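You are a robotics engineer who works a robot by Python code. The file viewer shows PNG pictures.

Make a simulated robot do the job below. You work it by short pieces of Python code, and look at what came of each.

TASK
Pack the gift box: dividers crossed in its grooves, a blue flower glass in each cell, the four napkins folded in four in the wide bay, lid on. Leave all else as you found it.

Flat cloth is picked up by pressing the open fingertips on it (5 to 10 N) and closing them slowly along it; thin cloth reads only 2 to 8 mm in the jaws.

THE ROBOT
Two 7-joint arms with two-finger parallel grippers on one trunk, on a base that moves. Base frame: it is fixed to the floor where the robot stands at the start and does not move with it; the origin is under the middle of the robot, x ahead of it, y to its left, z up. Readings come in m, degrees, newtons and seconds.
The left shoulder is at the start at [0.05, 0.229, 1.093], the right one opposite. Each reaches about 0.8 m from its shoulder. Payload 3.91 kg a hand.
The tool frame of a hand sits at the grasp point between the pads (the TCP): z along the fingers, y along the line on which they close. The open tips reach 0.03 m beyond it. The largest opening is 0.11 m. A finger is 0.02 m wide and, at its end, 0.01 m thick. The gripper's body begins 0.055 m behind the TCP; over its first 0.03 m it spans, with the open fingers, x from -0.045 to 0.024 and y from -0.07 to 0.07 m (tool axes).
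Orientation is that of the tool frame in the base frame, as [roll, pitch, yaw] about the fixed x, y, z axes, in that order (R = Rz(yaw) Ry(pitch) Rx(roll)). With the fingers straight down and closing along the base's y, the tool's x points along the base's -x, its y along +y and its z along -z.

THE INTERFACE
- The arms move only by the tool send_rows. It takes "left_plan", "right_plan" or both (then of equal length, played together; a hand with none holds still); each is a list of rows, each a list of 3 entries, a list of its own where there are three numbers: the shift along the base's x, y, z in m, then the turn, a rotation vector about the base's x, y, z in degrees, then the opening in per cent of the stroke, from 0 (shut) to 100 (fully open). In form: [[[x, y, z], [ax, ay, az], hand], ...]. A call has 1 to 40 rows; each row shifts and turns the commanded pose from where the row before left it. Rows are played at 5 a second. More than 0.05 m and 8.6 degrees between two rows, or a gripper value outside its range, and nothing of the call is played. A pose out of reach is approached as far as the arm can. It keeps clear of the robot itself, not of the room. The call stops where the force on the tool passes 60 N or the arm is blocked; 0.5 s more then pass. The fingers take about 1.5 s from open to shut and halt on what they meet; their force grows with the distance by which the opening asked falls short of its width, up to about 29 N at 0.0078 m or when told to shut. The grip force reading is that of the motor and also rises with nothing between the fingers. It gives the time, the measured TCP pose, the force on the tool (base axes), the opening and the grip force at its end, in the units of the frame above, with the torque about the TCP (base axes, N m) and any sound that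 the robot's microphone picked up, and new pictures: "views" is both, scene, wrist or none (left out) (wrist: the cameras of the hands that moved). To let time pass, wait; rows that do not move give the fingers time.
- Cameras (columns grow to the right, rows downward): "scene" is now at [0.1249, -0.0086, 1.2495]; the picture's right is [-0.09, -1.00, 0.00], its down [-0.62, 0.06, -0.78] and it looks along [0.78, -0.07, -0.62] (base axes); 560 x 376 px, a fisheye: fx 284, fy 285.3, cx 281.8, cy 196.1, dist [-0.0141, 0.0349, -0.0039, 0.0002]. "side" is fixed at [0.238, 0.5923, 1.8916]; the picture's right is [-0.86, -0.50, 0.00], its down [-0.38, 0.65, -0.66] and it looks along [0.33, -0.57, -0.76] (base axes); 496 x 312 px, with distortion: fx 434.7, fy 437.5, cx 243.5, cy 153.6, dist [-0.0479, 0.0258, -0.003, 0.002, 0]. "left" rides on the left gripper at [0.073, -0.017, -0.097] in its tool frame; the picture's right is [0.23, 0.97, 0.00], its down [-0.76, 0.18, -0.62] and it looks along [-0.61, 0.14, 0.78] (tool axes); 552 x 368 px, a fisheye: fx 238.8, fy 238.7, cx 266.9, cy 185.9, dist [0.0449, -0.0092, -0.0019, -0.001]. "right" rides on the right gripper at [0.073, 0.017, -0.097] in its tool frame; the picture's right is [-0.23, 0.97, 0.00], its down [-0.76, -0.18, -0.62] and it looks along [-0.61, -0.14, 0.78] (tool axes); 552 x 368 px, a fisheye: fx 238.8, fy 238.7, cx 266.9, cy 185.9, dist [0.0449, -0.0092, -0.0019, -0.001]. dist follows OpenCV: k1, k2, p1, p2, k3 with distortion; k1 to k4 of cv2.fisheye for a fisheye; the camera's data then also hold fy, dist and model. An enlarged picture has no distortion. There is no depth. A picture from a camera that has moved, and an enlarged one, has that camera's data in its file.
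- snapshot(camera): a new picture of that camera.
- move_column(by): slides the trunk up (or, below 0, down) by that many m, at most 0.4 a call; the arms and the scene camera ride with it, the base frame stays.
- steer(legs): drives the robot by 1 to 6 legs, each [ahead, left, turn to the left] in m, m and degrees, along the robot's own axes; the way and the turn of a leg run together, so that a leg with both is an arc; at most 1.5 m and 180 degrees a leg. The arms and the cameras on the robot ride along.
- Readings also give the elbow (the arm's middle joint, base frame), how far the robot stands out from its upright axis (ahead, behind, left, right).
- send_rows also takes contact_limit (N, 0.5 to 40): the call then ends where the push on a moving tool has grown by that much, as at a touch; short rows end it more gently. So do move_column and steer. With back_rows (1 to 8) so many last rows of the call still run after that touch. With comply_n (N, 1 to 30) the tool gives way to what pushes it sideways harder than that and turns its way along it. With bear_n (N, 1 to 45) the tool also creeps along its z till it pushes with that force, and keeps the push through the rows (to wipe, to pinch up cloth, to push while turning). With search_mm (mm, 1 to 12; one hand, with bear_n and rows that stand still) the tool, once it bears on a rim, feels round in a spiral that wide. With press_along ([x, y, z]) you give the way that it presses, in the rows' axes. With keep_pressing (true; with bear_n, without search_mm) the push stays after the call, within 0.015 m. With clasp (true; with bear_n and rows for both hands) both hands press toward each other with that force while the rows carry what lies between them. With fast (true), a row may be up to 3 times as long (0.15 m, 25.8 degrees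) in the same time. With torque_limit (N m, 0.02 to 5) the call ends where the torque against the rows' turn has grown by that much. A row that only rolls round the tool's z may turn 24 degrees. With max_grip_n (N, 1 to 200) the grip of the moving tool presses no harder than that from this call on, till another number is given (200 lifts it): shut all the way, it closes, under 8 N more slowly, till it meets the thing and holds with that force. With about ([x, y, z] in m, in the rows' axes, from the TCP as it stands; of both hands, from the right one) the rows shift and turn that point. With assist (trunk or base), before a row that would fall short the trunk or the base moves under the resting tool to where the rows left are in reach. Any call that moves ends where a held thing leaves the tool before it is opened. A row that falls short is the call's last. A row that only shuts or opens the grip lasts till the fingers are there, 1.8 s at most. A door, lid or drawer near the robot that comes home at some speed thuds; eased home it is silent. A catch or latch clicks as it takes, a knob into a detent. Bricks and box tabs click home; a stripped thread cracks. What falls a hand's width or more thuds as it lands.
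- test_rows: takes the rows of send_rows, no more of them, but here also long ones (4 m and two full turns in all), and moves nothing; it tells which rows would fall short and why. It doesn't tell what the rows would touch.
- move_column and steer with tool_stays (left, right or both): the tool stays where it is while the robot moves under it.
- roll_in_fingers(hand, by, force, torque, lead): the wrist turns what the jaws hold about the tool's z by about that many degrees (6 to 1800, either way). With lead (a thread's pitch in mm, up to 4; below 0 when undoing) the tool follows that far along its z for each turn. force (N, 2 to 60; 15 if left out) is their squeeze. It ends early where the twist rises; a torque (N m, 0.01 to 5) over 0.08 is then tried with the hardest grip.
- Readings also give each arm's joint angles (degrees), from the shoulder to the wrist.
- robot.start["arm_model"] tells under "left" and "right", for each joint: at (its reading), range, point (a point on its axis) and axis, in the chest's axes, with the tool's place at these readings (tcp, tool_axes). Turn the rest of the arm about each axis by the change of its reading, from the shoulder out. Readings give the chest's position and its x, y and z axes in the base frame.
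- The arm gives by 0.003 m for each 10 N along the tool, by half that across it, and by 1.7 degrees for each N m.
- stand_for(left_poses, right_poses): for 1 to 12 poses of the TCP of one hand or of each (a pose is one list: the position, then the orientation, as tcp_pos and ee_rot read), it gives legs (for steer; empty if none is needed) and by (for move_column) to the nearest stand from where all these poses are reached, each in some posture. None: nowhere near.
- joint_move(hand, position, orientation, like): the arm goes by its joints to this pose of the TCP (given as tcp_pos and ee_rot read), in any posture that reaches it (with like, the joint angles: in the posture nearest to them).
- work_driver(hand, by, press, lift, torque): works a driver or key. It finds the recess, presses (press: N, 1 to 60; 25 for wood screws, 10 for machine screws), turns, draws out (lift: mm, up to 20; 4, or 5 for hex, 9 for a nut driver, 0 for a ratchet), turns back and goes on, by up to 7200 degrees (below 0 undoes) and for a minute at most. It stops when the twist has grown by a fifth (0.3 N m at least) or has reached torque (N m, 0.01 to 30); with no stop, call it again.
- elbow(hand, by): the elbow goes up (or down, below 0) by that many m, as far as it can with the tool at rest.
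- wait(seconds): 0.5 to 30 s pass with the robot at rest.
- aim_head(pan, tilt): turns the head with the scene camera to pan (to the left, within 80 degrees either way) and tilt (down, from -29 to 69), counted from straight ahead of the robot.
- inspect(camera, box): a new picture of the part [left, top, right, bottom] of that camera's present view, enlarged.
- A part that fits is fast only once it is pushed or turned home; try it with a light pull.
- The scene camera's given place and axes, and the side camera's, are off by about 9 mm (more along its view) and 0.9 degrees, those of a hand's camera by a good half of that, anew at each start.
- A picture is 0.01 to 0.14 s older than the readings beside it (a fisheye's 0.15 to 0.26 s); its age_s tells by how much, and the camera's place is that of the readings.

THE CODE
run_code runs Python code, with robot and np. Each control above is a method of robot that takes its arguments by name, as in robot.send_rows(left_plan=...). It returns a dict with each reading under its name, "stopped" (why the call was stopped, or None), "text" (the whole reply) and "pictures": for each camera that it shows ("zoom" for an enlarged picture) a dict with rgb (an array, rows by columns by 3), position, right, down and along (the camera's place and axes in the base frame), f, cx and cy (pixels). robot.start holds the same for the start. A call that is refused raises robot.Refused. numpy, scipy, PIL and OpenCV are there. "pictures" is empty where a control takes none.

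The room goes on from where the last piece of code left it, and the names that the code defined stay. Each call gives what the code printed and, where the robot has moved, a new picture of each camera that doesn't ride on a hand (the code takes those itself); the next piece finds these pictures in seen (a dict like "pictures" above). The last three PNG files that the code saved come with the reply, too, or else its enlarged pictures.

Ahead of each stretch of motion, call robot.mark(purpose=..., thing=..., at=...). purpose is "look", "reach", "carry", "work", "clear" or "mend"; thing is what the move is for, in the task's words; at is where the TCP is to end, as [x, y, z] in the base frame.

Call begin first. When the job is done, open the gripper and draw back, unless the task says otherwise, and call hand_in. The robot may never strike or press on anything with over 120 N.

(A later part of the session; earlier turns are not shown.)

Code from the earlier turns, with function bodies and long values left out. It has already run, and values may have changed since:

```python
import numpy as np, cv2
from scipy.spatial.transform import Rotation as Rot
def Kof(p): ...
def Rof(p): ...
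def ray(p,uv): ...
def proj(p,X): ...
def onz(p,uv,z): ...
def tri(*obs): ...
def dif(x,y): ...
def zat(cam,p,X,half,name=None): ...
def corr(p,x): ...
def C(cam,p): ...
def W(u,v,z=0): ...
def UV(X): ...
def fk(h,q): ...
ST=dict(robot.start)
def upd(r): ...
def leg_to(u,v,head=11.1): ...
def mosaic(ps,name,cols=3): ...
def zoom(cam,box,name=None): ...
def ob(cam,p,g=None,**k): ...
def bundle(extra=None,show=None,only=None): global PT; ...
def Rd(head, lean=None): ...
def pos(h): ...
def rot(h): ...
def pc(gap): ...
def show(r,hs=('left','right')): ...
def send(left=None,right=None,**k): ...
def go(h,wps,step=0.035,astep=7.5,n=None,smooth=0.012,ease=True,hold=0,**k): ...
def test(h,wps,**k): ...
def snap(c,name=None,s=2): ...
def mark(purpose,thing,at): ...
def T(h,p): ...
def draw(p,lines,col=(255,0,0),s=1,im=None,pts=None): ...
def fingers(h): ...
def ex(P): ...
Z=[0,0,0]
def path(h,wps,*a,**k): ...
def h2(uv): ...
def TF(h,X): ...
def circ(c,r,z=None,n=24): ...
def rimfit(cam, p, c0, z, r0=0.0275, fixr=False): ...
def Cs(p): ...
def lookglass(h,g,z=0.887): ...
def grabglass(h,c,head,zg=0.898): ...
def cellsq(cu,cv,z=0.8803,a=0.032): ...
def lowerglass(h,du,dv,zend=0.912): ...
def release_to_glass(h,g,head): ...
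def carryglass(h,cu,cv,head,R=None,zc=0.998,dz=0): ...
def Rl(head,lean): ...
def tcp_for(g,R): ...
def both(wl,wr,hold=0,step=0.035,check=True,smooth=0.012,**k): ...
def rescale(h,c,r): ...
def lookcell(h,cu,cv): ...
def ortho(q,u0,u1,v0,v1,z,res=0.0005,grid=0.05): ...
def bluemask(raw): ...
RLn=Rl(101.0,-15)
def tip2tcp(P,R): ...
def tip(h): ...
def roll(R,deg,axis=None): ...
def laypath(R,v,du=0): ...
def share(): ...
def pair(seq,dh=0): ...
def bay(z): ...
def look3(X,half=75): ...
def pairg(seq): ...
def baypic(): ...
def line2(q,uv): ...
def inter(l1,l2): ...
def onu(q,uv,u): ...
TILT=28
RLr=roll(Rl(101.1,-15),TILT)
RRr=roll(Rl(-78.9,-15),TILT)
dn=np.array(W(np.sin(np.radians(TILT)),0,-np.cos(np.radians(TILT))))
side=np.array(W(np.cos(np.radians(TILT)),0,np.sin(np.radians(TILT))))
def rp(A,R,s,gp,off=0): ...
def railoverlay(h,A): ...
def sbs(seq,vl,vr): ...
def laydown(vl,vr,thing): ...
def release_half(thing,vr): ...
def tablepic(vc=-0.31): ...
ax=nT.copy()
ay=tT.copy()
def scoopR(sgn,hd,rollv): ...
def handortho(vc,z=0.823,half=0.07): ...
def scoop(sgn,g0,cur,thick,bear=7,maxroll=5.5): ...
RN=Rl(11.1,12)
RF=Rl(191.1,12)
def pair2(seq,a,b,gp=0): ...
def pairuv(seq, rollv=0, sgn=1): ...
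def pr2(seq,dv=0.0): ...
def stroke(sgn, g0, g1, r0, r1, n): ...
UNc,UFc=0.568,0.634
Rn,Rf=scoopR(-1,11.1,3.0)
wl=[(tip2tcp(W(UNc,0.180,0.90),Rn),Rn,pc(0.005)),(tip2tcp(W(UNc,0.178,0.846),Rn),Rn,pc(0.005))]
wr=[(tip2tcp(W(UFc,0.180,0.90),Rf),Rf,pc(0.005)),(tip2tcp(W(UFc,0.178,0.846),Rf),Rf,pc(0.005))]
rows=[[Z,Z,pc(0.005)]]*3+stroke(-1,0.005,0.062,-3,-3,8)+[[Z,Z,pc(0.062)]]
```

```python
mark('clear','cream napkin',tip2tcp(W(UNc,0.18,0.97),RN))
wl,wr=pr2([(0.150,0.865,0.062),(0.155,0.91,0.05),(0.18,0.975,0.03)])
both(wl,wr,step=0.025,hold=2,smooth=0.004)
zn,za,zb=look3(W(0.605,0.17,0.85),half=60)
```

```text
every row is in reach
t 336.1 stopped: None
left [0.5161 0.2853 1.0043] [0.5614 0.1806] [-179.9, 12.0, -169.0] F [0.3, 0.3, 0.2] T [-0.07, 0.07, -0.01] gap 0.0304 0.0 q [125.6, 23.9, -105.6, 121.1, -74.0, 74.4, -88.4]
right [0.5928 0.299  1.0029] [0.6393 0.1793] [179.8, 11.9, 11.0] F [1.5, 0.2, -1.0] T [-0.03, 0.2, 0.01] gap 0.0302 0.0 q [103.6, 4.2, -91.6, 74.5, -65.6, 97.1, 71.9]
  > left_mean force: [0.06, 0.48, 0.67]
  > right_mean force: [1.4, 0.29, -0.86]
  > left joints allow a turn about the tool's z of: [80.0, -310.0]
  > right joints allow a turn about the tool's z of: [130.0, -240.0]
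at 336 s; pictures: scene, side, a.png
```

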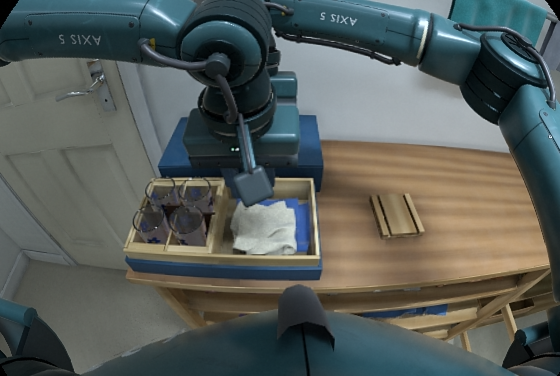

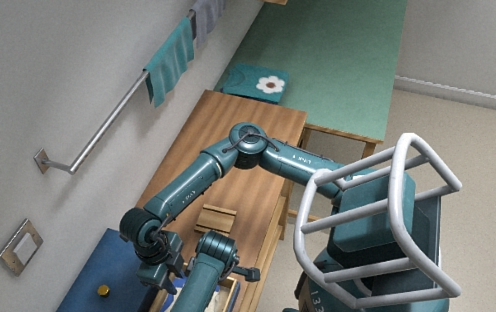

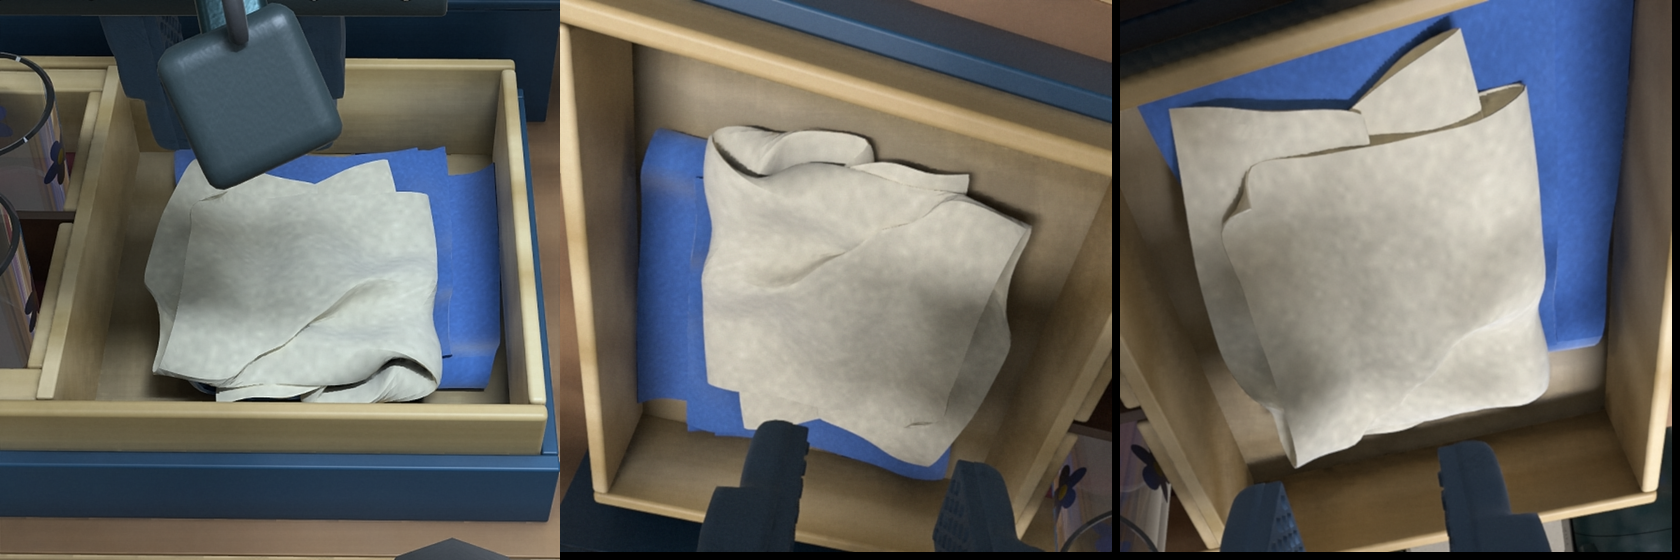

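```python
i1=ortho(C('left',za),0.52,0.71,0.07,0.26,0.840,res=0.00035,grid=0.02)[0]; i2=ortho(C('right',zb),0.52,0.71,0.07,0.26,0.840,res=0.00035,grid=0.02)[0]; i3=ortho(C('scene',zn),0.52,0.71,0.07,0.26,0.840,res=0.00035,grid=0.02)[0]
mosaic([i1,i2,i3],'a',3)
```

```text
at 336 s; pictures: a.png
```

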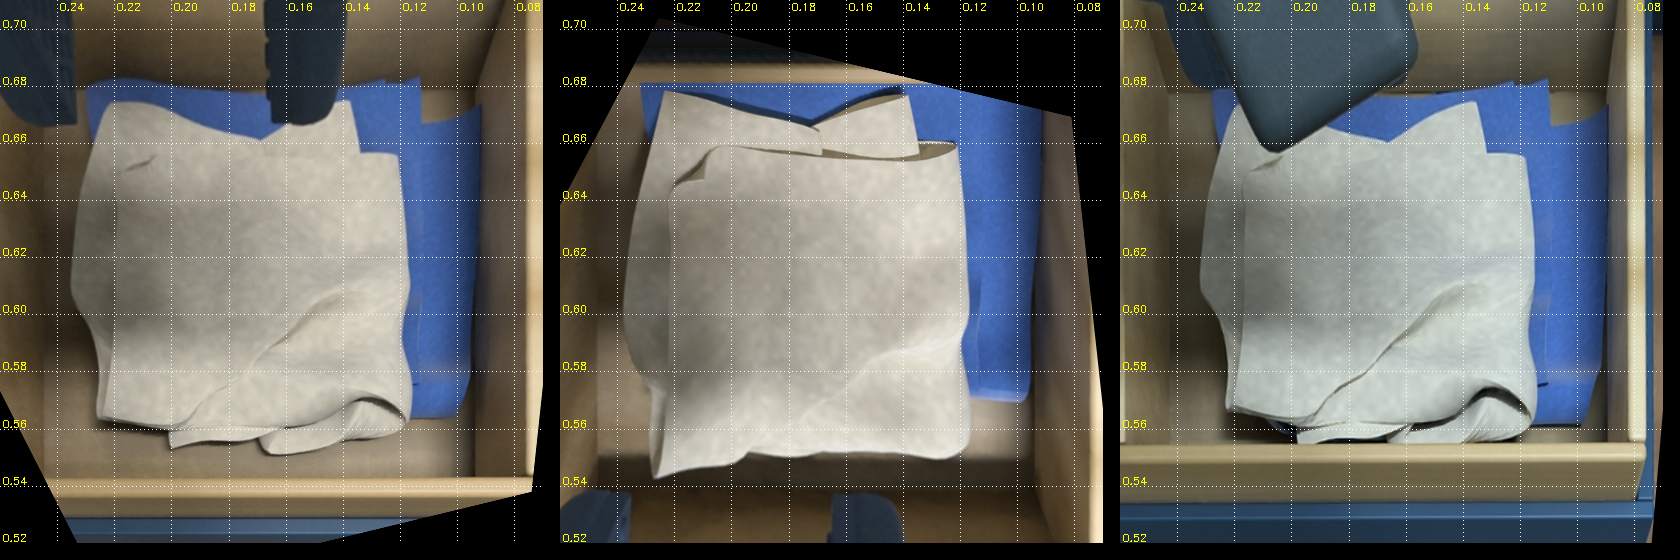

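```python
from scipy.spatial import cKDTree
def boxpts(x0,x1,y0,y1,z0,z1,d=0.01):
    g=np.stack(np.meshgrid(*[np.linspace(a_,b_,max(2,int((b_-a_)/d)+1)) for a_,b_ in((x0,x1),(y0,y1),(z0,z1))]),-1).reshape(-1,3); return g
def handpts(h,gap):
    s=-1 if h=='left' else 1
    return np.vstack([boxpts(-0.012,0.012,gap/2,gap/2+0.016,-0.055,0.03),boxpts(-0.012,0.012,-gap/2-0.016,-gap/2,-0.055,0.03),boxpts(-0.045,0.026,-0.07,0.07,-0.10,-0.055),boxpts(-0.04,0.04,-0.04,0.04,-0.22,-0.10),boxpts(0.04,0.115,s*0.02-0.025,s*0.02+0.025,-0.15,-0.085)])
def poses(h,rows):
    p,r=pos(h),rot(h); out=[]
    for d,a_,g in rows: p=p+d; r=Rot.from_rotvec(np.radians(a_))*r; out.append((p,r,g/100*0.11))
    return out
def clearance(wl,wr,step=0.035,smooth=0.012):
    n=max(len(path('left',wl,step,smooth=smooth)),len(path('right',wr,step,smooth=smooth)))
    A=poses('left',path('left',wl,step,n=n,smooth=smooth)); B=poses('right',path('right',wr,step,n=n,smooth=smooth))
    d=[cKDTree(p+r.apply(handpts('left',g))).query(q+s.apply(handpts('right',k)))[0].min() for (p,r,g),(q,s,k) in zip(A,B)]
    print('rows',n,'clearance',np.round(d,3)); return d
def ready(vb):
    wl=[(tip2tcp(W(0.58,vb+0.15,1.03),Rl(35,6)),Rl(35,6)),(tip2tcp(W(0.66,vb+0.16,1.13),roll(Rl(80,-8),20)),roll(Rl(80,-8),20)),(tip2tcp(W(0.73,vb+0.12,1.24),RLr),RLr,pc(0.042))]
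    wr=[(tip2tcp(W(0.65,vb-0.08,1.03),Rl(205,6)),Rl(205,6)),(tip2tcp(W(0.68,vb-0.14,1.14),roll(Rl(255,-8),18)),roll(Rl(255,-8),18)),(tip2tcp(W(0.73,vb-0.12,1.24),RRr),RRr,pc(0.042))]
    return wl,wr
vb=UV(np.r_[ST['robot x, y, heading'][:2],0])[1]; print(vb,TILT)
wl,wr=ready(vb); d=clearance(wl,wr)
n=len(d); print(robot.test_rows(left_plan=path('left',wl,n=n),right_plan=path('right',wr,n=n))['text'])
```

```text
0.13107086134324683 28
rows 19 clearance [0.009 0.004 0.001 0.028 0.072 0.099 0.106 0.111 0.115 0.108 0.111 0.126
 0.116 0.103 0.09  0.084 0.082 0.08  0.077]
every row is in reach
at 336 s; pictures: scene, side
```

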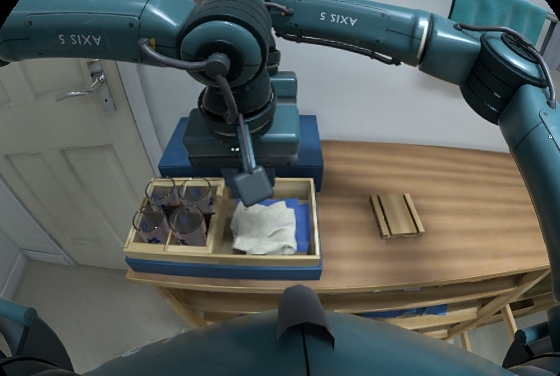

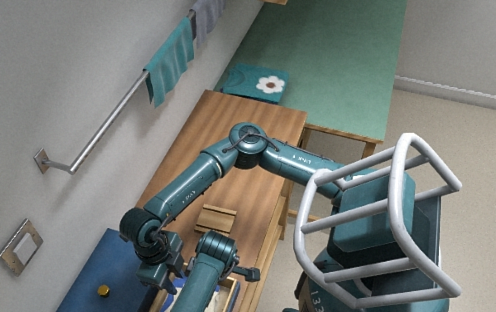

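```python
def ready(vb):
    wl=[(tip2tcp(W(0.56,vb+0.125,1.0),RN),RN),(tip2tcp(W(0.66,vb+0.16,1.13),roll(Rl(80,-8),20)),roll(Rl(80,-8),20)),(tip2tcp(W(0.73,vb+0.12,1.24),RLr),RLr,pc(0.042))]
    wr=[(tip2tcp(W(0.655,vb-0.03,1.0),RF),RF),(tip2tcp(W(0.68,vb-0.14,1.13),roll(Rl(255,-8),18)),roll(Rl(255,-8),18)),(tip2tcp(W(0.73,vb-0.12,1.24),RRr),RRr,pc(0.042))]
    return wl,wr
wl,wr=ready(vb); d=clearance(wl,wr); assert min(d)>0.009
mark('reach','teal napkin',tip2tcp(W(0.835,-0.19,1.25),RLr))
both(wl,wr)
r=upd(robot.steer(legs=[leg_to(0.22,-0.292)])); show(r); print(ST['robot x, y, heading'],UV(np.r_[ST['robot x, y, heading'][:2],0]))
r=upd(robot.aim_head(pan=0,tilt=22)); S17=snap('scene','a'); La=snap('left'); Ra=snap('right'); zs=zoom('side',[100,0,260,130])
mosaic([La,Ra,zs],'b',3)
```

```text
rows 20 clearance [0.02  0.027 0.035 0.039 0.045 0.064 0.079 0.09  0.095 0.107 0.109 0.108
 0.123 0.119 0.105 0.091 0.084 0.082 0.08  0.077]
every row is in reach
t 340.7 stopped: None
left [0.6537 0.3916 1.2658] [0.7169 0.2584] [-151.3, -13.3, -86.0] F [0.3, 0.6, 0.2] T [-0.09, 0.05, -0.05] gap 0.0407 0.1 q [140.8, 30.0, -105.1, 76.6, -59.1, 81.1, -46.8]
right [0.7031 0.1412 1.2661] [0.7171 0.0032] [151.0, -13.2, 108.6] F [-1.4, -0.2, -0.9] T [0.07, -0.23, -0.05] gap 0.0422 0.0 q [120.9, 31.4, -72.3, 77.7, -81.5, 98.1, -41.0]
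  > left joints allow a turn about the tool's z of: [130.0, -240.0]
  > right joints allow a turn about the tool's z of: [210.0, -130.0]
t 345.0 stopped: None
left [ 0.7453 -0.0173  1.2658] [ 0.728  -0.1605] [-151.3, -13.3, -86.1] F [0.3, 0.6, 0.2] T [-0.06, 0.05, -0.05] gap 0.0407 0.1 q [140.8, 30.0, -105.1, 76.6, -59.1, 81.0, -46.8]
right [ 0.7944 -0.2679  1.2657] [ 0.728  -0.4158] [151.0, -13.2, 108.5] F [-1.4, -0.4, -0.5] T [0.09, -0.22, -0.03] gap 0.0422 0.0 q [120.9, 31.4, -72.3, 77.8, -81.5, 98.1, -40.9]
[0.2688, -0.2366, 11.5] [ 0.2182 -0.2839  0.    ]
at 346 s; pictures: scene, side, a.png, b.png
```

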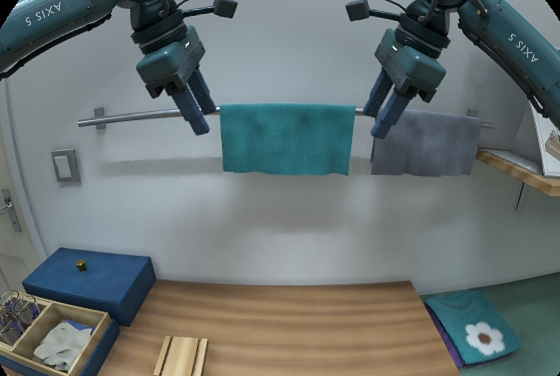

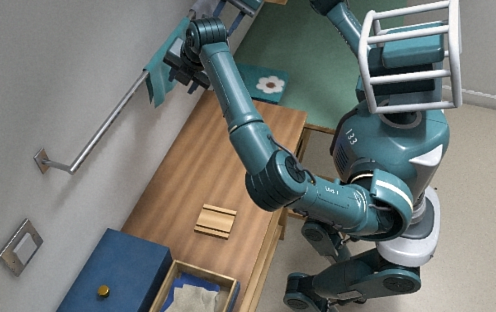

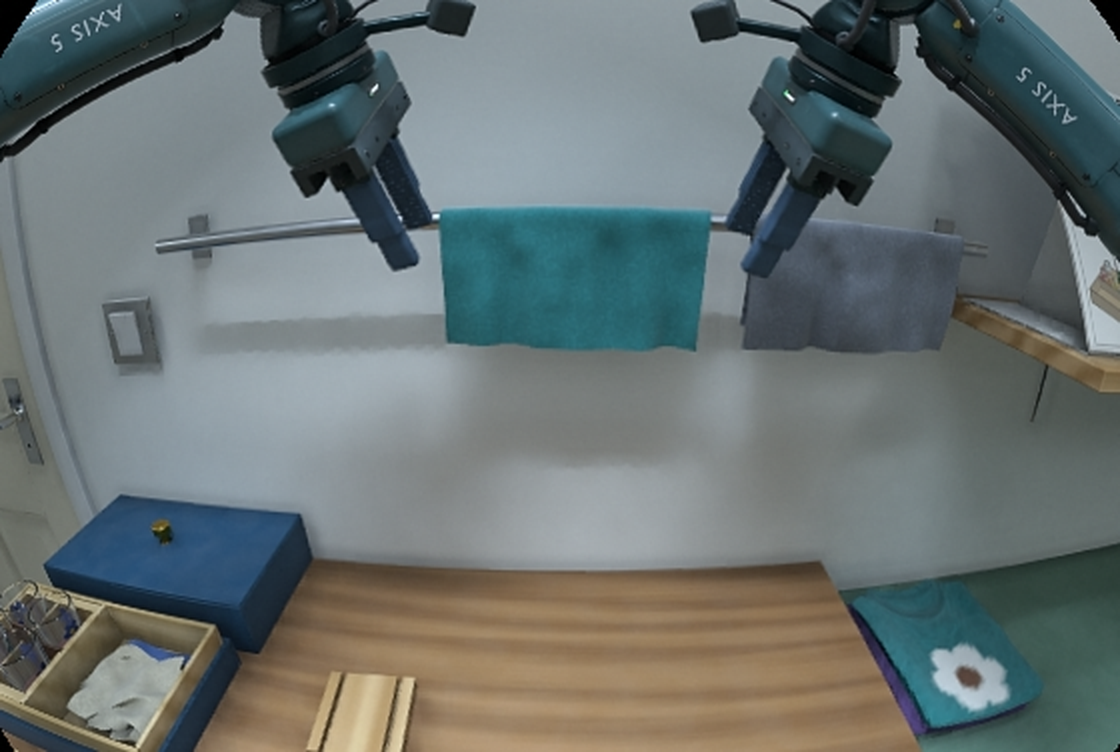

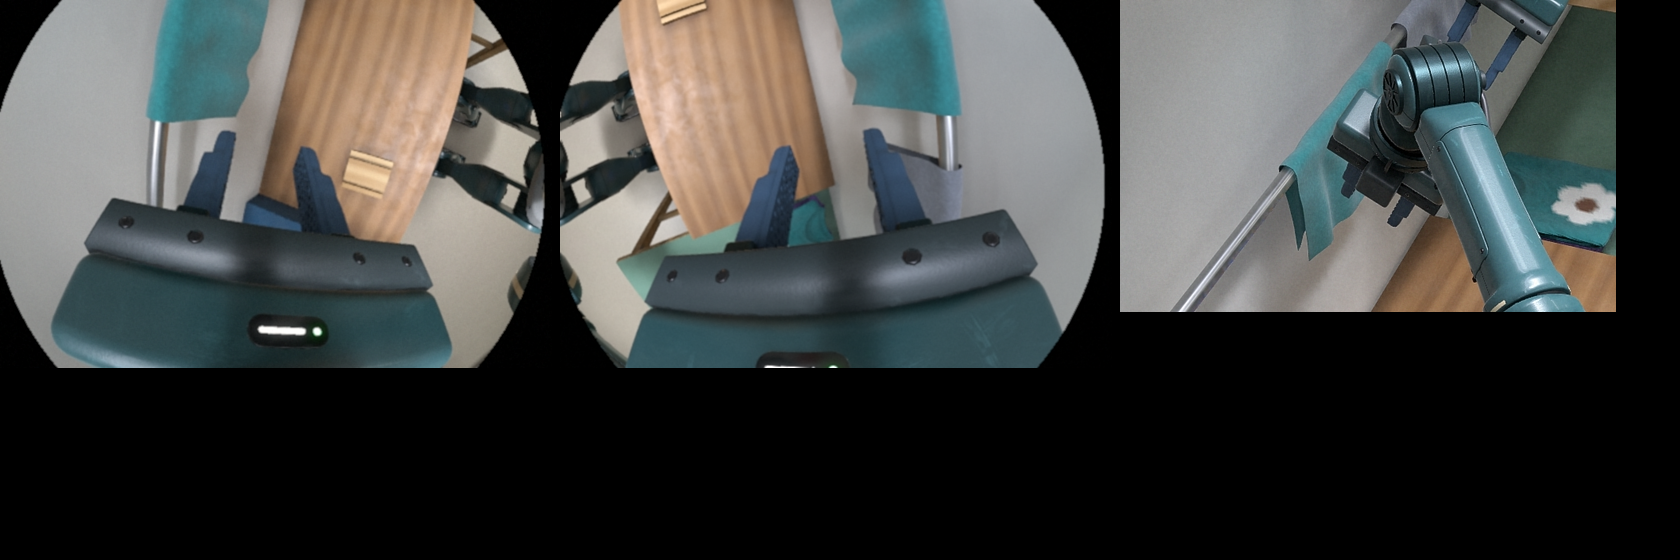

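```python
z1=zoom('left',[120,80,200,160]); z2_=zoom('right',[350,80,430,160]); z3=zoom('scene',[330,90,380,140]); z4=zoom('scene',[195,90,245,140]); z5=zoom('scene',[205,120,385,200]); z6=zoom('side',[135,55,185,115])
mosaic([z1,z2_,z3,z4,z5,z6],'a',3)
```

```text
at 346 s; pictures: a.png
```

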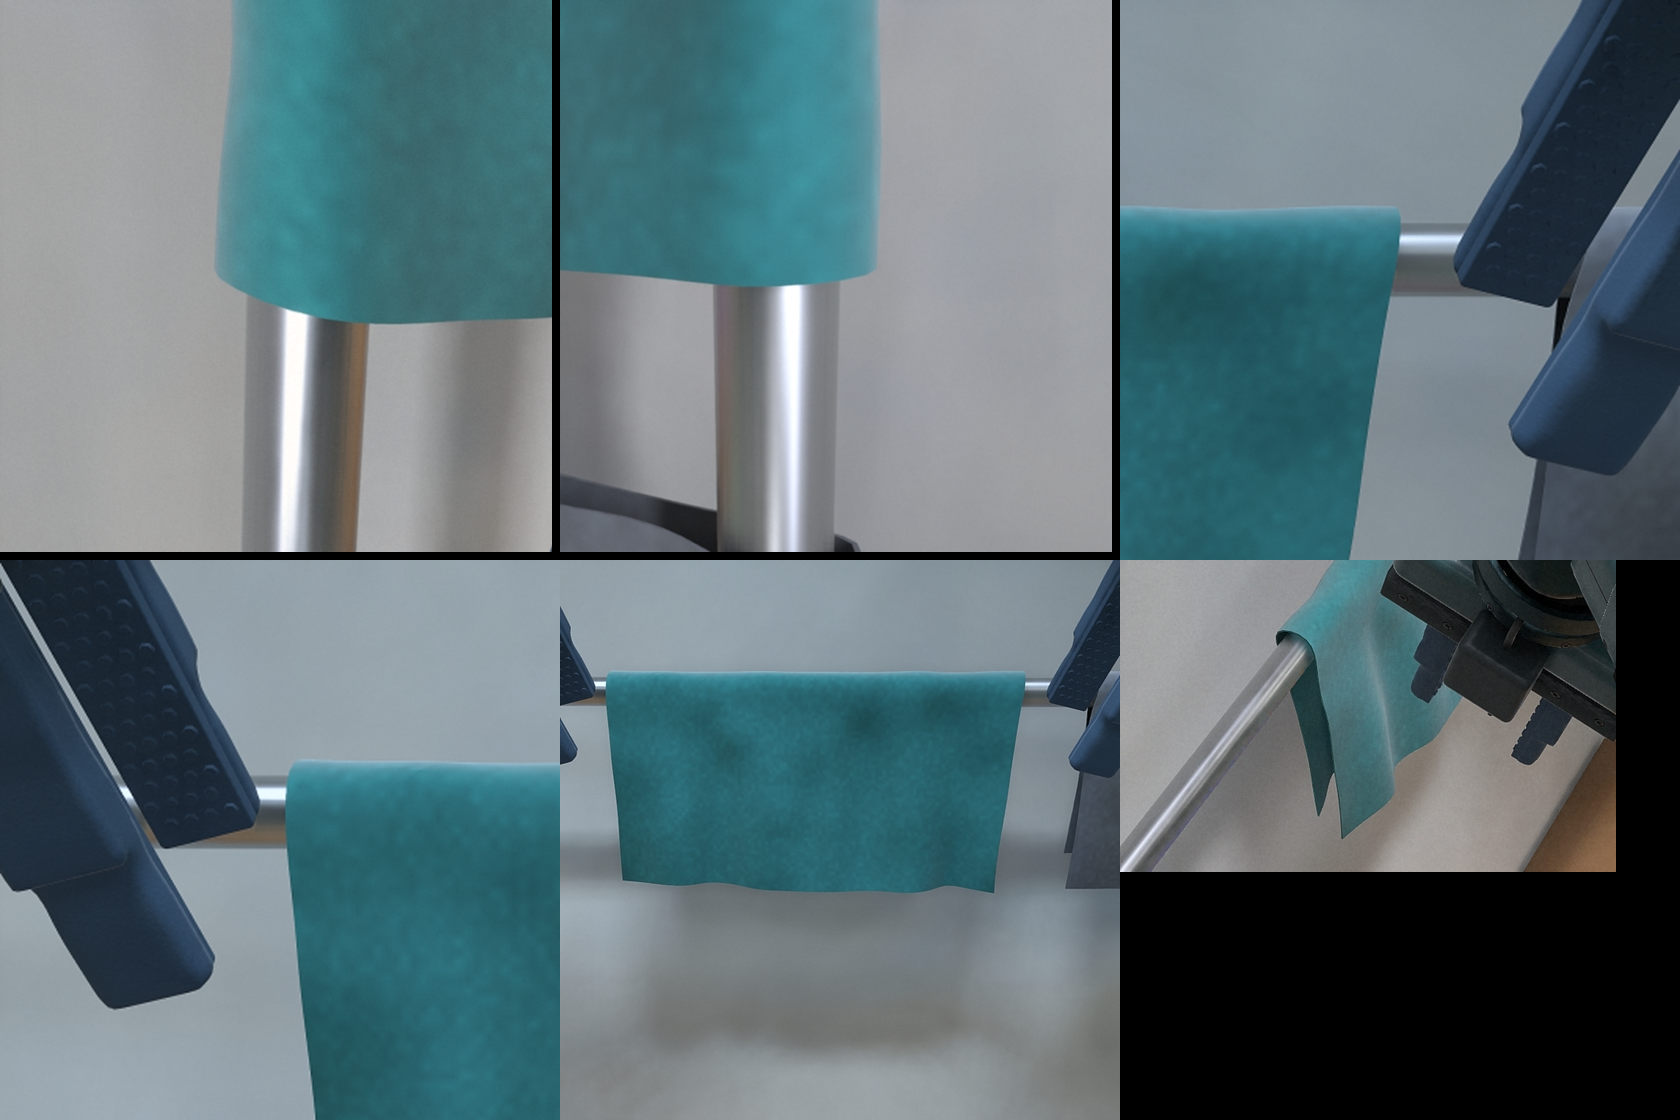

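```python
ls=line2(C('scene',z3),(300,260)); lL=line2(C('left',z1),(306,340)); lR=line2(C('right',z2_),(217,310))
pL,_=inter(lL,ls); pR,_=inter(lR,ls); print('axis by left',pL,'by right',pR)
ur=(pL[0]+pR[0])/2
print('scene: top',onu(C('scene',z3),(270,207),ur),'right end',onu(C('scene',z3),(277,260),ur-0.01),'left end',onu(C('scene',z4),(286,250),ur-0.01))
o,d=line2(C('left',z1),(305,316)); print('left cam end',o+d*((pL[0]-0.008)-o[0])/d[0]); o,d=line2(C('right',z2_),(217,287)); print('right cam end',o+d*((pR[0]-0.008)-o[0])/d[0])
fl=onu(C('scene',z5),(63,320),ur-0.015); fr=onu(C('scene',z5),(434,332),ur-0.015); print('front bottoms',fl,fr)
def onv(q,uv,v):
    o,d=line2(q,uv); return o+d*(v-o[1])/d[1]
qs6=Cs(z6) if callable(Cs) else z6
for nm,uv in (('top',(168,70)),('front',(222,279)),('back',(199,256))):
    print(nm,onv(qs6,uv,fl[1]), onu(qs6,uv,ur+{'top':0,'front':-0.015,'back':0.012}[nm]))
print('grey front/back left corner',onu(C('scene',z5),(506,328),ur-0.015),onu(C('scene',z5),(505,293),ur+0.012))
```

```text
axis by left [ 0.8281 -0.1625  1.2508] by right [ 0.8371 -0.4096  1.2501]
scene: top [ 0.8326 -0.4027  1.2616] right end [ 0.8226 -0.403   1.2511] left end [ 0.8226 -0.1708  1.2511]
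left cam end [ 0.8201 -0.168   1.2583]
right cam end [ 0.8291 -0.4044  1.2566]
front bottoms [ 0.8176 -0.1735  1.1428] [ 0.8176 -0.3959  1.137 ]
top [ 0.8392 -0.1735  1.2563] [ 0.8326 -0.164   1.2647]
front [ 0.8339 -0.1735  1.1312] [ 0.8176 -0.1497  1.1566]
back [ 0.8442 -0.1735  1.1432] [ 0.8446 -0.1741  1.1426]
grey front/back left corner [ 0.8176 -0.4386  1.1398] [ 0.8446 -0.444   1.1541]
at 346 s; pictures: none, as the robot has not moved
```

```python
AL=W(0.8295,-0.188,1.2505); AR=W(0.836,-0.384,1.2503)
mark('reach','teal napkin',tip2tcp(AL,RLr))
both([rp(AL,RLr,-0.05,0.042,-0.025),rp(AL,RLr,-0.024,0.042)],[rp(AR,RRr,-0.05,0.042,-0.025),rp(AR,RRr,-0.024,0.042)],step=0.025,hold=2)
q1,i1=railoverlay('left',AL); q2,i2=railoverlay('right',AR); zn=zoom('scene',[180,50,380,190])
mosaic([i1,i2,zn],'a',3)
```

```text
every row is in reach
t 348.1 stopped: None
left [ 0.8239 -0.0219  1.2968] [ 0.8043 -0.1801] [-151.3, -13.3, -86.1] F [0.3, 0.3, 0.3] T [-0.05, 0.06, -0.03] gap 0.0407 0.0 q [133.6, 12.6, -103.4, 42.0, -59.0, 87.6, -61.6]
right [ 0.8712 -0.2288  1.2966] [ 0.8109 -0.3922] [151.0, -13.2, 108.4] F [-1.2, -0.2, -0.6] T [0.04, -0.2, -0.03] gap 0.0422 0.1 q [123.4, 12.6, -75.0, 40.9, -85.7, 97.1, -59.5]
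  > left_mean force: [0.93, 0.48, 0.57]
  > right_mean force: [-1.04, -0.34, -0.96]
  > left joints allow a turn about the tool's z of: [110.0, -240.0]
  > right joints allow a turn about the tool's z of: [230.0, -110.0]
at 348 s; pictures: scene, side, a.png
```

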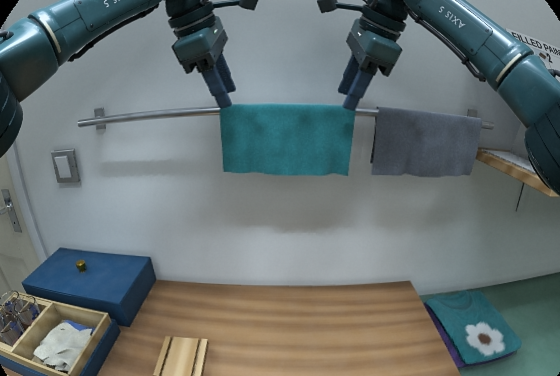

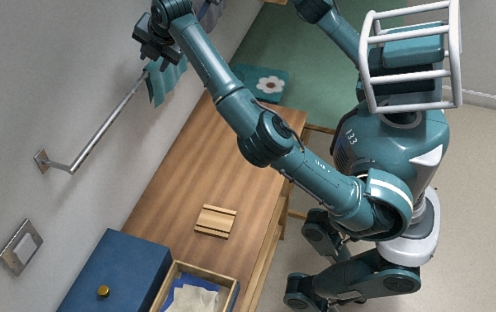

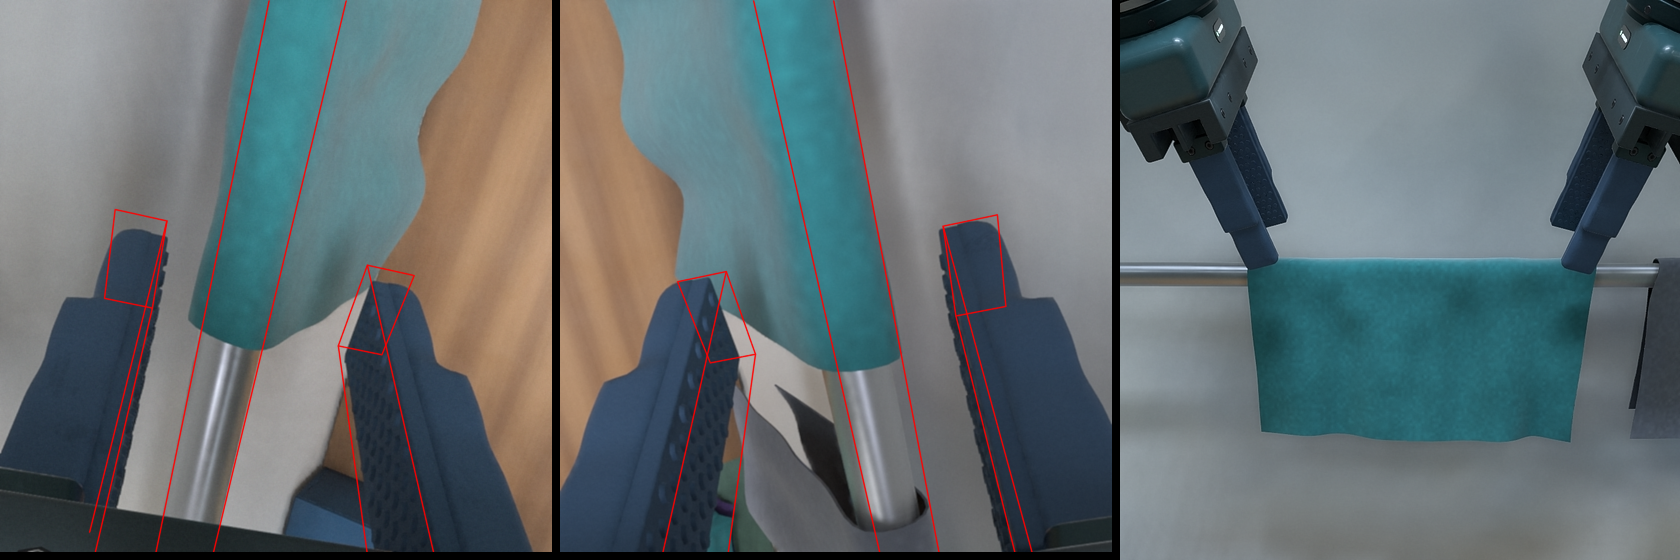

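```python
AL=AL+side*0.0014; AR=AR-side*0.0028
both([rp(AL,RLr,0.005,0.036)],[rp(AR,RRr,0.005,0.036)],step=0.01)
F0={h:np.array(ST[h+'_force']) for h in('left','right')}
r=send(left=[[Z,Z,0],[Z,Z,0]],right=[[Z,Z,0],[Z,Z,0]],max_grip_n=8)
ok=True
for h in F0: F=np.array(ST[h+'_force'])-F0[h]; print(h,'side',F@side,'along',F@dn); ok&=abs(F@side)<8
assert ok
mark('work','teal napkin',pos('left')-dn*0.02)
up=[float(x) for x in -dn*0.0014]
rows=[[up,Z,0]]*12+[[Z,Z,0]]*3
r=send(left=rows,right=rows,max_grip_n=10)
for h in F0: F=np.array(ST[h+'_force'])-F0[h]; print(h,'side',F@side,'along',F@dn)
q1,i1=railoverlay('left',AL); q2,i2=railoverlay('right',AR); zn=zoom('scene',[180,50,380,190])
mosaic([q1,q2,zn],'a',3)
```

```text
every row is in reach
t 349.3 stopped: None
left [ 0.8394 -0.0195  1.273 ] [ 0.8199 -0.1807] [-151.3, -13.3, -86.1] F [0.4, 0.6, 0.4] T [-0.08, 0.07, -0.04] gap 0.0377 0.1 q [131.0, 13.0, -103.8, 43.3, -60.0, 84.7, -61.7]
right [ 0.8827 -0.2258  1.2702] [ 0.8227 -0.3915] [151.4, -13.2, 108.3] F [-1.1, -0.4, -0.4] T [0.06, -0.17, -0.02] gap 0.0377 0.1 q [120.4, 14.1, -75.5, 44.2, -86.3, 94.8, -58.4]
  > left joints allow a turn about the tool's z of: [110.0, -240.0]
  > right joints allow a turn about the tool's z of: [230.0, -110.0]
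t 351.2 stopped: None
left [ 0.8392 -0.019   1.2726] [ 0.8198 -0.1802] [-150.8, -13.2, -86.3] F [-0.1, 0.2, 0.8] T [-0.11, 0.08, -0.06] gap 0.0185 5.1 q [131.2, 13.6, -103.8, 44.5, -60.3, 84.1, -61.3]
right [ 0.8835 -0.226   1.2712] [ 0.8235 -0.3919] [151.1, -13.2, 108.0] F [2.0, 0.7, 2.1] T [0.11, -0.33, -0.03] gap 0.0189 5.8 q [120.5, 14.1, -75.6, 44.3, -86.5, 94.5, -58.0]
  > left_mean force: [0.12, 0.47, 0.48]
  > right_mean force: [0.12, 0.1, 0.14]
  > left joints allow a turn about the tool's z of: [110.0, -240.0]
  > right joints allow a turn about the tool's z of: [230.0, -110.0]
left side -0.3134210954332888 along -0.6196769727991678
right side 4.046597380815333 along -0.6798111332064487
t 355.3 stopped: None
left [ 0.8323 -0.0201  1.2872] [ 0.8129 -0.18  ] [-151.0, -13.1, -86.1] F [0.0, 0.4, 0.8] T [-0.06, 0.08, -0.04] gap 0.0024 9.5 q [132.2, 12.4, -103.2, 41.8, -60.0, 86.4, -62.0]
right [ 0.8721 -0.2272  1.2862] [ 0.812  -0.3908] [151.6, -13.2, 108.0] F [-6.3, -1.2, 0.5] T [0.02, -0.04, -0.01] gap 0.0034 10.8 q [122.2, 13.3, -75.2, 42.9, -85.7, 96.6, -58.1]
  > left_mean force: [0.25, 0.41, 0.52]
  > right_mean force: [-6.29, -1.28, 0.22]
  > left joints allow a turn about the tool's z of: [110.0, -240.0]
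  > right joints allow a turn about the tool's z of: [230.0, -110.0]
left side -0.19278073449377775 along -0.5555313550485846
right side -4.21890101594871 along -3.262542507046259
at 355 s; pictures: scene, side, a.png
```

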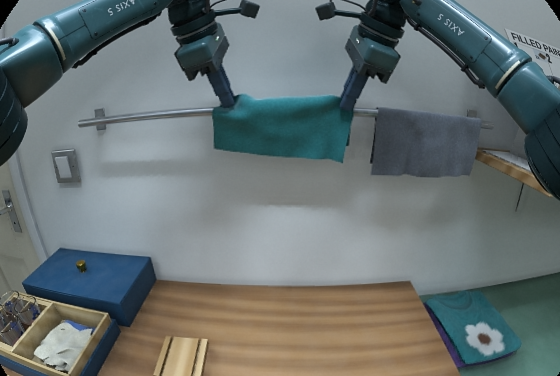

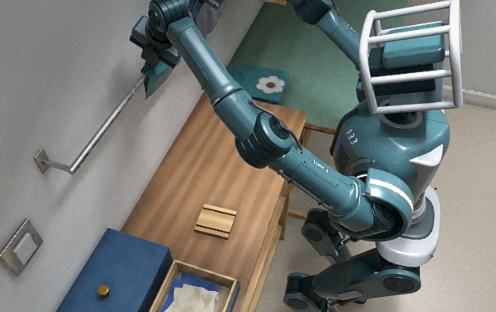

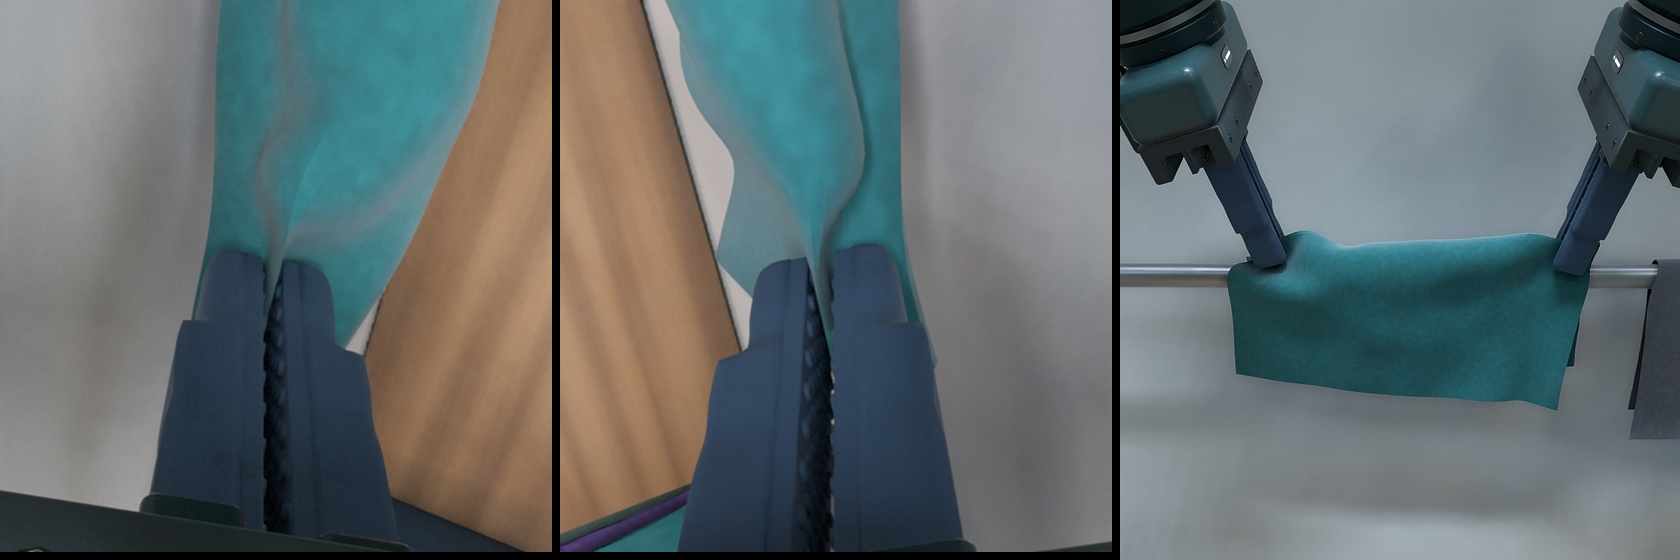

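```python
r=send(left=[[Z,Z,0]],right=[[Z,Z,0]],max_grip_n=200)
mark('carry','teal napkin',tip2tcp(W(0.70,-0.19,0.96),RLn))
wl,wr=sbs([(0.805,1.30,28),(0.76,1.335,28),(0.715,1.325,22),(0.70,1.25,15),(0.70,1.08,0)],-0.1865,-0.3855)
both(wl,wr,step=0.022,hold=2)
r=upd(robot.aim_head(pan=0,tilt=48))
La=snap('left'); Ra=snap('right'); S=snap('scene'); zn=zat('scene',S,W(0.70,-0.285,1.03),100); zs=zoom('side',[150,70,260,170])
mosaic([La,Ra,zn,zs],'a',2)
```

```text
t 355.9 stopped: None
left [ 0.8318 -0.0203  1.2872] [ 0.8123 -0.1801] [-150.9, -13.1, -86.1] F [0.3, 0.4, 0.7] T [-0.06, 0.09, -0.04] gap 0.0022 29.4 q [132.2, 12.5, -103.3, 42.1, -60.1, 86.3, -61.9]
right [ 0.8712 -0.2274  1.2857] [ 0.8111 -0.3909] [151.8, -13.2, 108.3] F [-10.1, -1.8, -1.6] T [0.0, 0.07, 0.02] gap 0.0026 28.6 q [122.2, 13.3, -75.2, 42.7, -85.6, 96.8, -58.5]
  > left_mean force: [0.17, 0.44, 0.86]
  > right_mean force: [-8.36, -1.52, -0.66]
  > left joints allow a turn about the tool's z of: [110.0, -240.0]
  > right joints allow a turn about the tool's z of: [230.0, -110.0]
every row is in reach
t 361.8 stopped: None
left [ 0.7219 -0.0407  1.109 ] [ 0.7006 -0.1789] [-179.9, -14.8, -78.7] F [0.4, 0.7, 0.1] T [-0.1, 0.05, -0.03] gap 0.0022 29.2 q [125.9, 30.4, -107.4, 83.8, -50.5, 84.1, -40.1]
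right [ 0.7666 -0.2503  1.1084] [ 0.7041 -0.3932] [179.4, -14.9, 100.8] F [0.2, 0.4, -1.2] T [0.0, -0.01, 0.03] gap 0.0022 29.1 q [109.8, 32.8, -83.2, 84.4, -66.6, 95.9, -32.4]
  > left_mean force: [0.33, 0.65, 0.11]
  > right_mean force: [0.24, 0.37, -1.11]
  > left joints allow a turn about the tool's z of: [140.0, -230.0]
  > right joints allow a turn about the tool's z of: [230.0, -140.0]
at 363 s; pictures: scene, side, a.png
```

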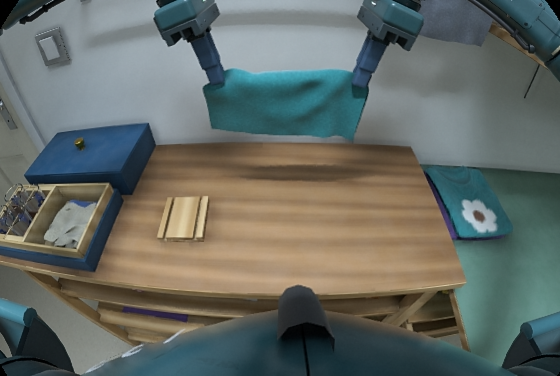

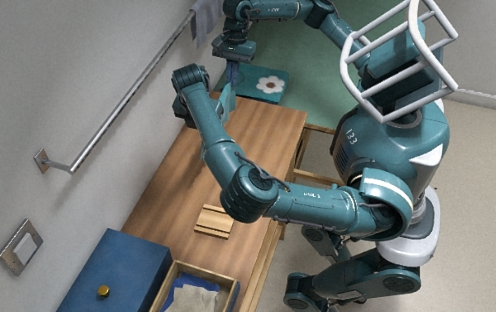

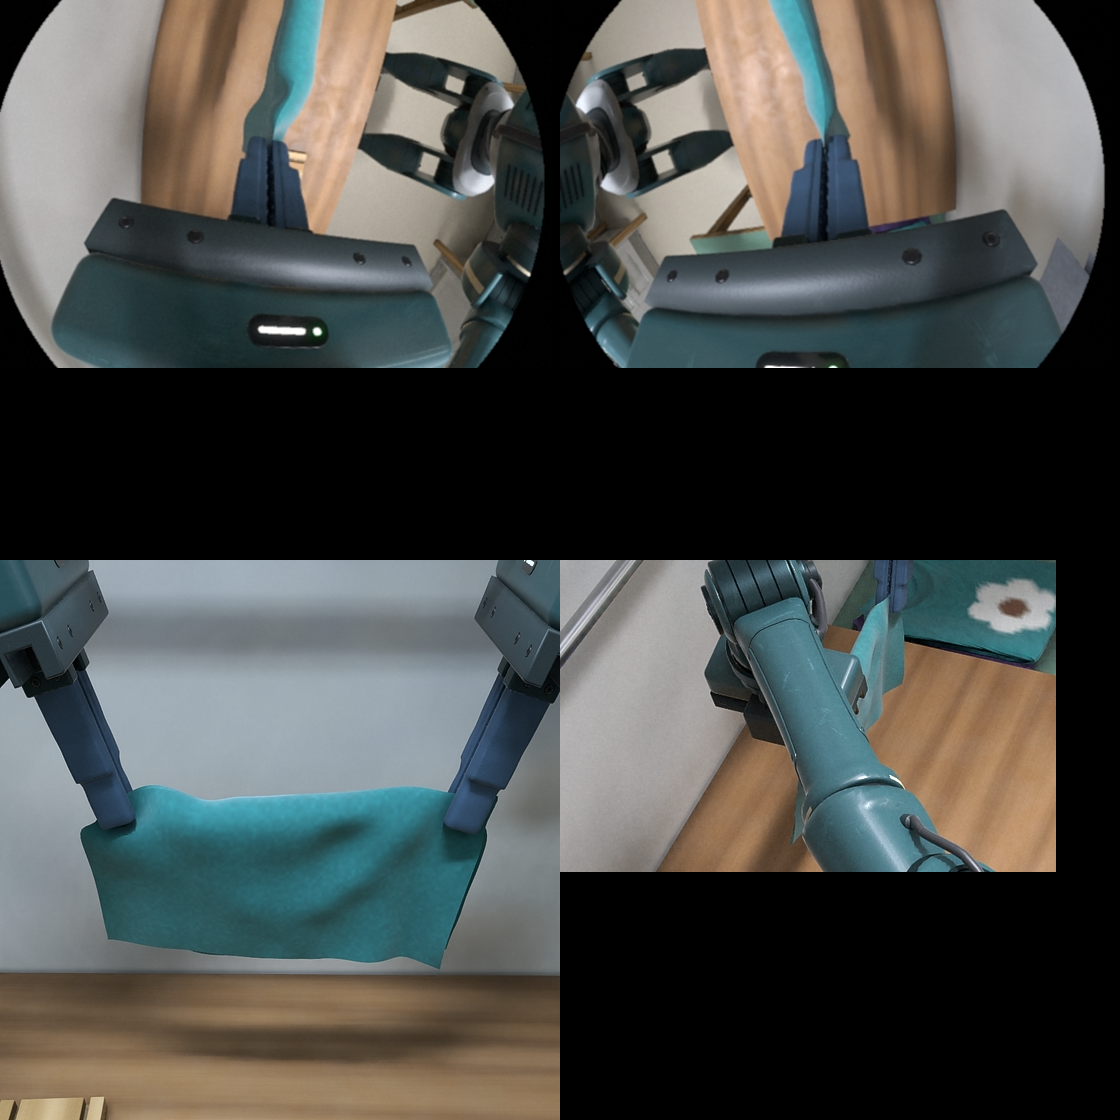

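```python
for uv in ((108,380),(441,408)): print(onu(C('scene',zn),uv,0.70))
VL,VR=-0.1985,-0.4025
mark('carry','teal napkin',tip2tcp(W(0.575,VL,0.832),roll(RLn,22)))
wl,wr=sbs([(0.705,0.96,0),(0.695,0.925,2),(0.642,0.881,11),(0.596,0.845,20),(0.575,0.832,22)],VL,VR)
both(wl,wr,step=0.018,hold=2)
La=snap('left'); Ra=snap('right'); S=snap('scene'); zn=zat('scene',S,W(0.62,-0.30,0.83),85)
mosaic([La,Ra,zn],'a',3)
```

```text
[ 0.7    -0.1648  0.9955]
[ 0.7    -0.3965  0.9747]
every row is in reach
t 368.0 stopped: None
left [ 0.5904 -0.0784  0.8593] [ 0.5643 -0.1906] [-157.6, -14.0, -84.8] F [0.4, 0.4, 0.2] T [-0.09, 0.09, -0.05] gap 0.0022 28.7 q [109.7, 38.3, -126.8, 138.7, -127.0, 52.8, 19.6]
right [ 0.6323 -0.2939  0.8587] [ 0.5639 -0.4101] [157.5, -14.0, 106.8] F [-0.7, 0.2, -0.8] T [0.04, -0.13, -0.02] gap 0.0022 29.4 q [84.8, 54.9, -102.0, 141.0, -126.9, 66.9, 1.0]
  > left_mean force: [0.32, 0.49, 0.13]
  > right_mean force: [-0.75, 0.16, -0.96]
  > left joints allow a turn about the tool's z of: [210.0, -220.0]
  > right joints allow a turn about the tool's z of: [220.0, -200.0]
at 368 s; pictures: scene, side, a.png
```

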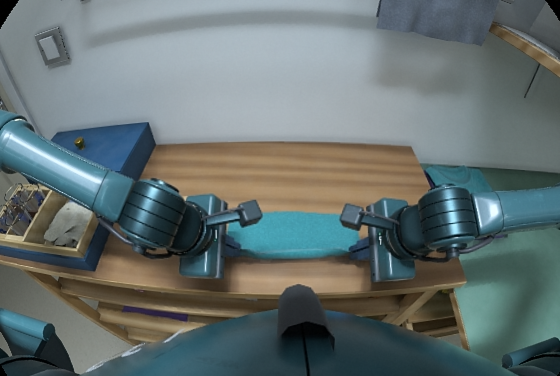

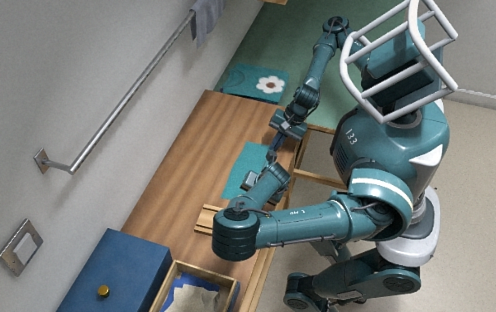

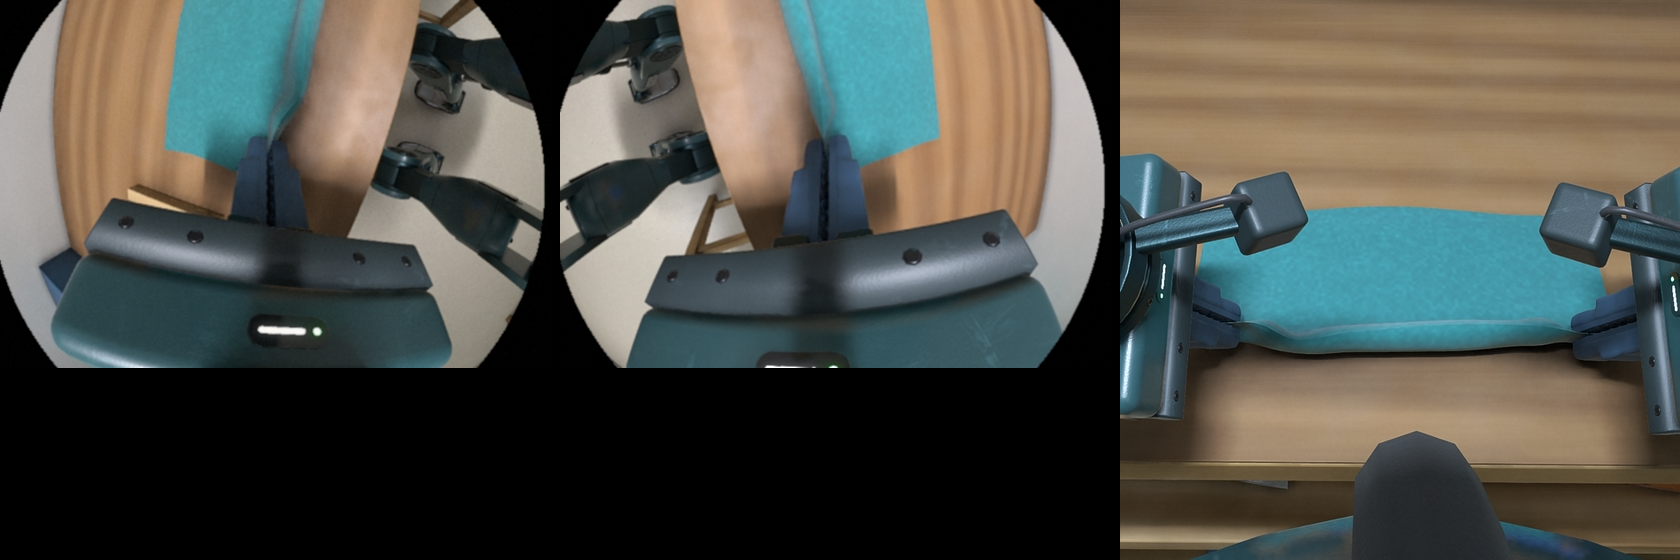

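```python
def release_half2(thing,vl,vr):
    pl,pr=pos('left'),pos('right')
    mark('clear',thing,pl+W(0,0.05,0.07))
    both([(pl+W(-0.012,0,0.004),None,pc(0.028)),(pl+W(-0.024,0,0.005),None,pc(0.028))],[(pr+W(-0.012,0,0.004),None,pc(0.028)),(pr+W(-0.024,0,0.005),None,pc(0.028))],step=0.006,hold=0,check=False,smooth=0.002)
    pl,pr=pos('left'),pos('right')
    wl=[pl+W(0,0.022,0.012),pl+W(0.006,0.03,0.045),(tip2tcp(W(0.575,vl+0.03,0.91),RN),RN,pc(0.006))]
    wr=[pr+W(0,-0.028,0.010),pr+W(0.02,-0.045,0.04),(tip2tcp(W(0.66,vr-0.05,0.89),RF),RF,pc(0.042))]
    clearance(wl,wr,0.025)
    both(wl,wr,step=0.025,hold=1)
release_half2('teal napkin',VL,VR); zn=tablepic(-0.30)
```

```text
t 369.3 stopped: None
left [ 0.5711 -0.0817  0.8639] [ 0.5447 -0.1901] [-157.5, -14.0, -84.8] F [0.4, 1.0, 0.0] T [-0.13, 0.06, -0.06] gap 0.0277 0.1 q [110.3, 38.3, -126.7, 142.6, -128.6, 55.0, 23.3]
right [ 0.6193 -0.2971  0.8625] [ 0.5505 -0.4108] [157.5, -14.0, 106.8] F [-0.4, -0.2, -0.7] T [0.07, -0.11, 0.0] gap 0.0276 0.1 q [84.7, 55.5, -101.7, 143.8, -127.5, 68.4, 2.7]
  > right hand out of reach, approached as far as the arm can: row 4 (row 4: joint 4 at its end (1 is at the shoulder); short by 0.006 m and 0.0 degrees)
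  > left joints allow a turn about the tool's z of: [220.0, -210.0]
  > right joints allow a turn about the tool's z of: [180.0, -200.0]
rows 20 clearance [0.065 0.087 0.103 0.114 0.112 0.106 0.111 0.126 0.145 0.143 0.149 0.16
 0.155 0.157 0.163 0.164 0.163 0.158 0.152 0.148]
left hand would fall short: row 2 (row 2: joint 4 at its end (1 is at the shoulder); short by 0.005 m and 0.0 degrees; another posture of the arm reaches the last pose; with assist the robot looks for a place from which the rows are in reach)
right hand would fall short: row 1 (row 1: joint 4 at its end (1 is at the shoulder); short by 0.007 m and 0.0 degrees; another posture of the arm reaches the last pose; with assist the robot looks for a place from which the rows are in reach)
Traceback (most recent call last):
  File "code146", line 10, in <module>
    release_half2('teal napkin',VL,VR); zn=tablepic(-0.30)
    ~~~~~~~~~~~~~^^^^^^^^^^^^^^^^^^^^^
  File "code146", line 9, in release_half2
    both(wl,wr,step=0.025,hold=1)
    ~~~~^^^^^^^^^^^^^^^^^^^^^^^^^
  File "code55", line 10, in both
    t=robot.test_rows(left_plan=a,right_plan=b)['text']; print(t); assert t.startswith('every row is in reach')
                                                                          ~~~~~~~~~~~~^^^^^^^^^^^^^^^^^^^^^^^^^
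AssertionError
at 369 s; pictures: scene, side
```

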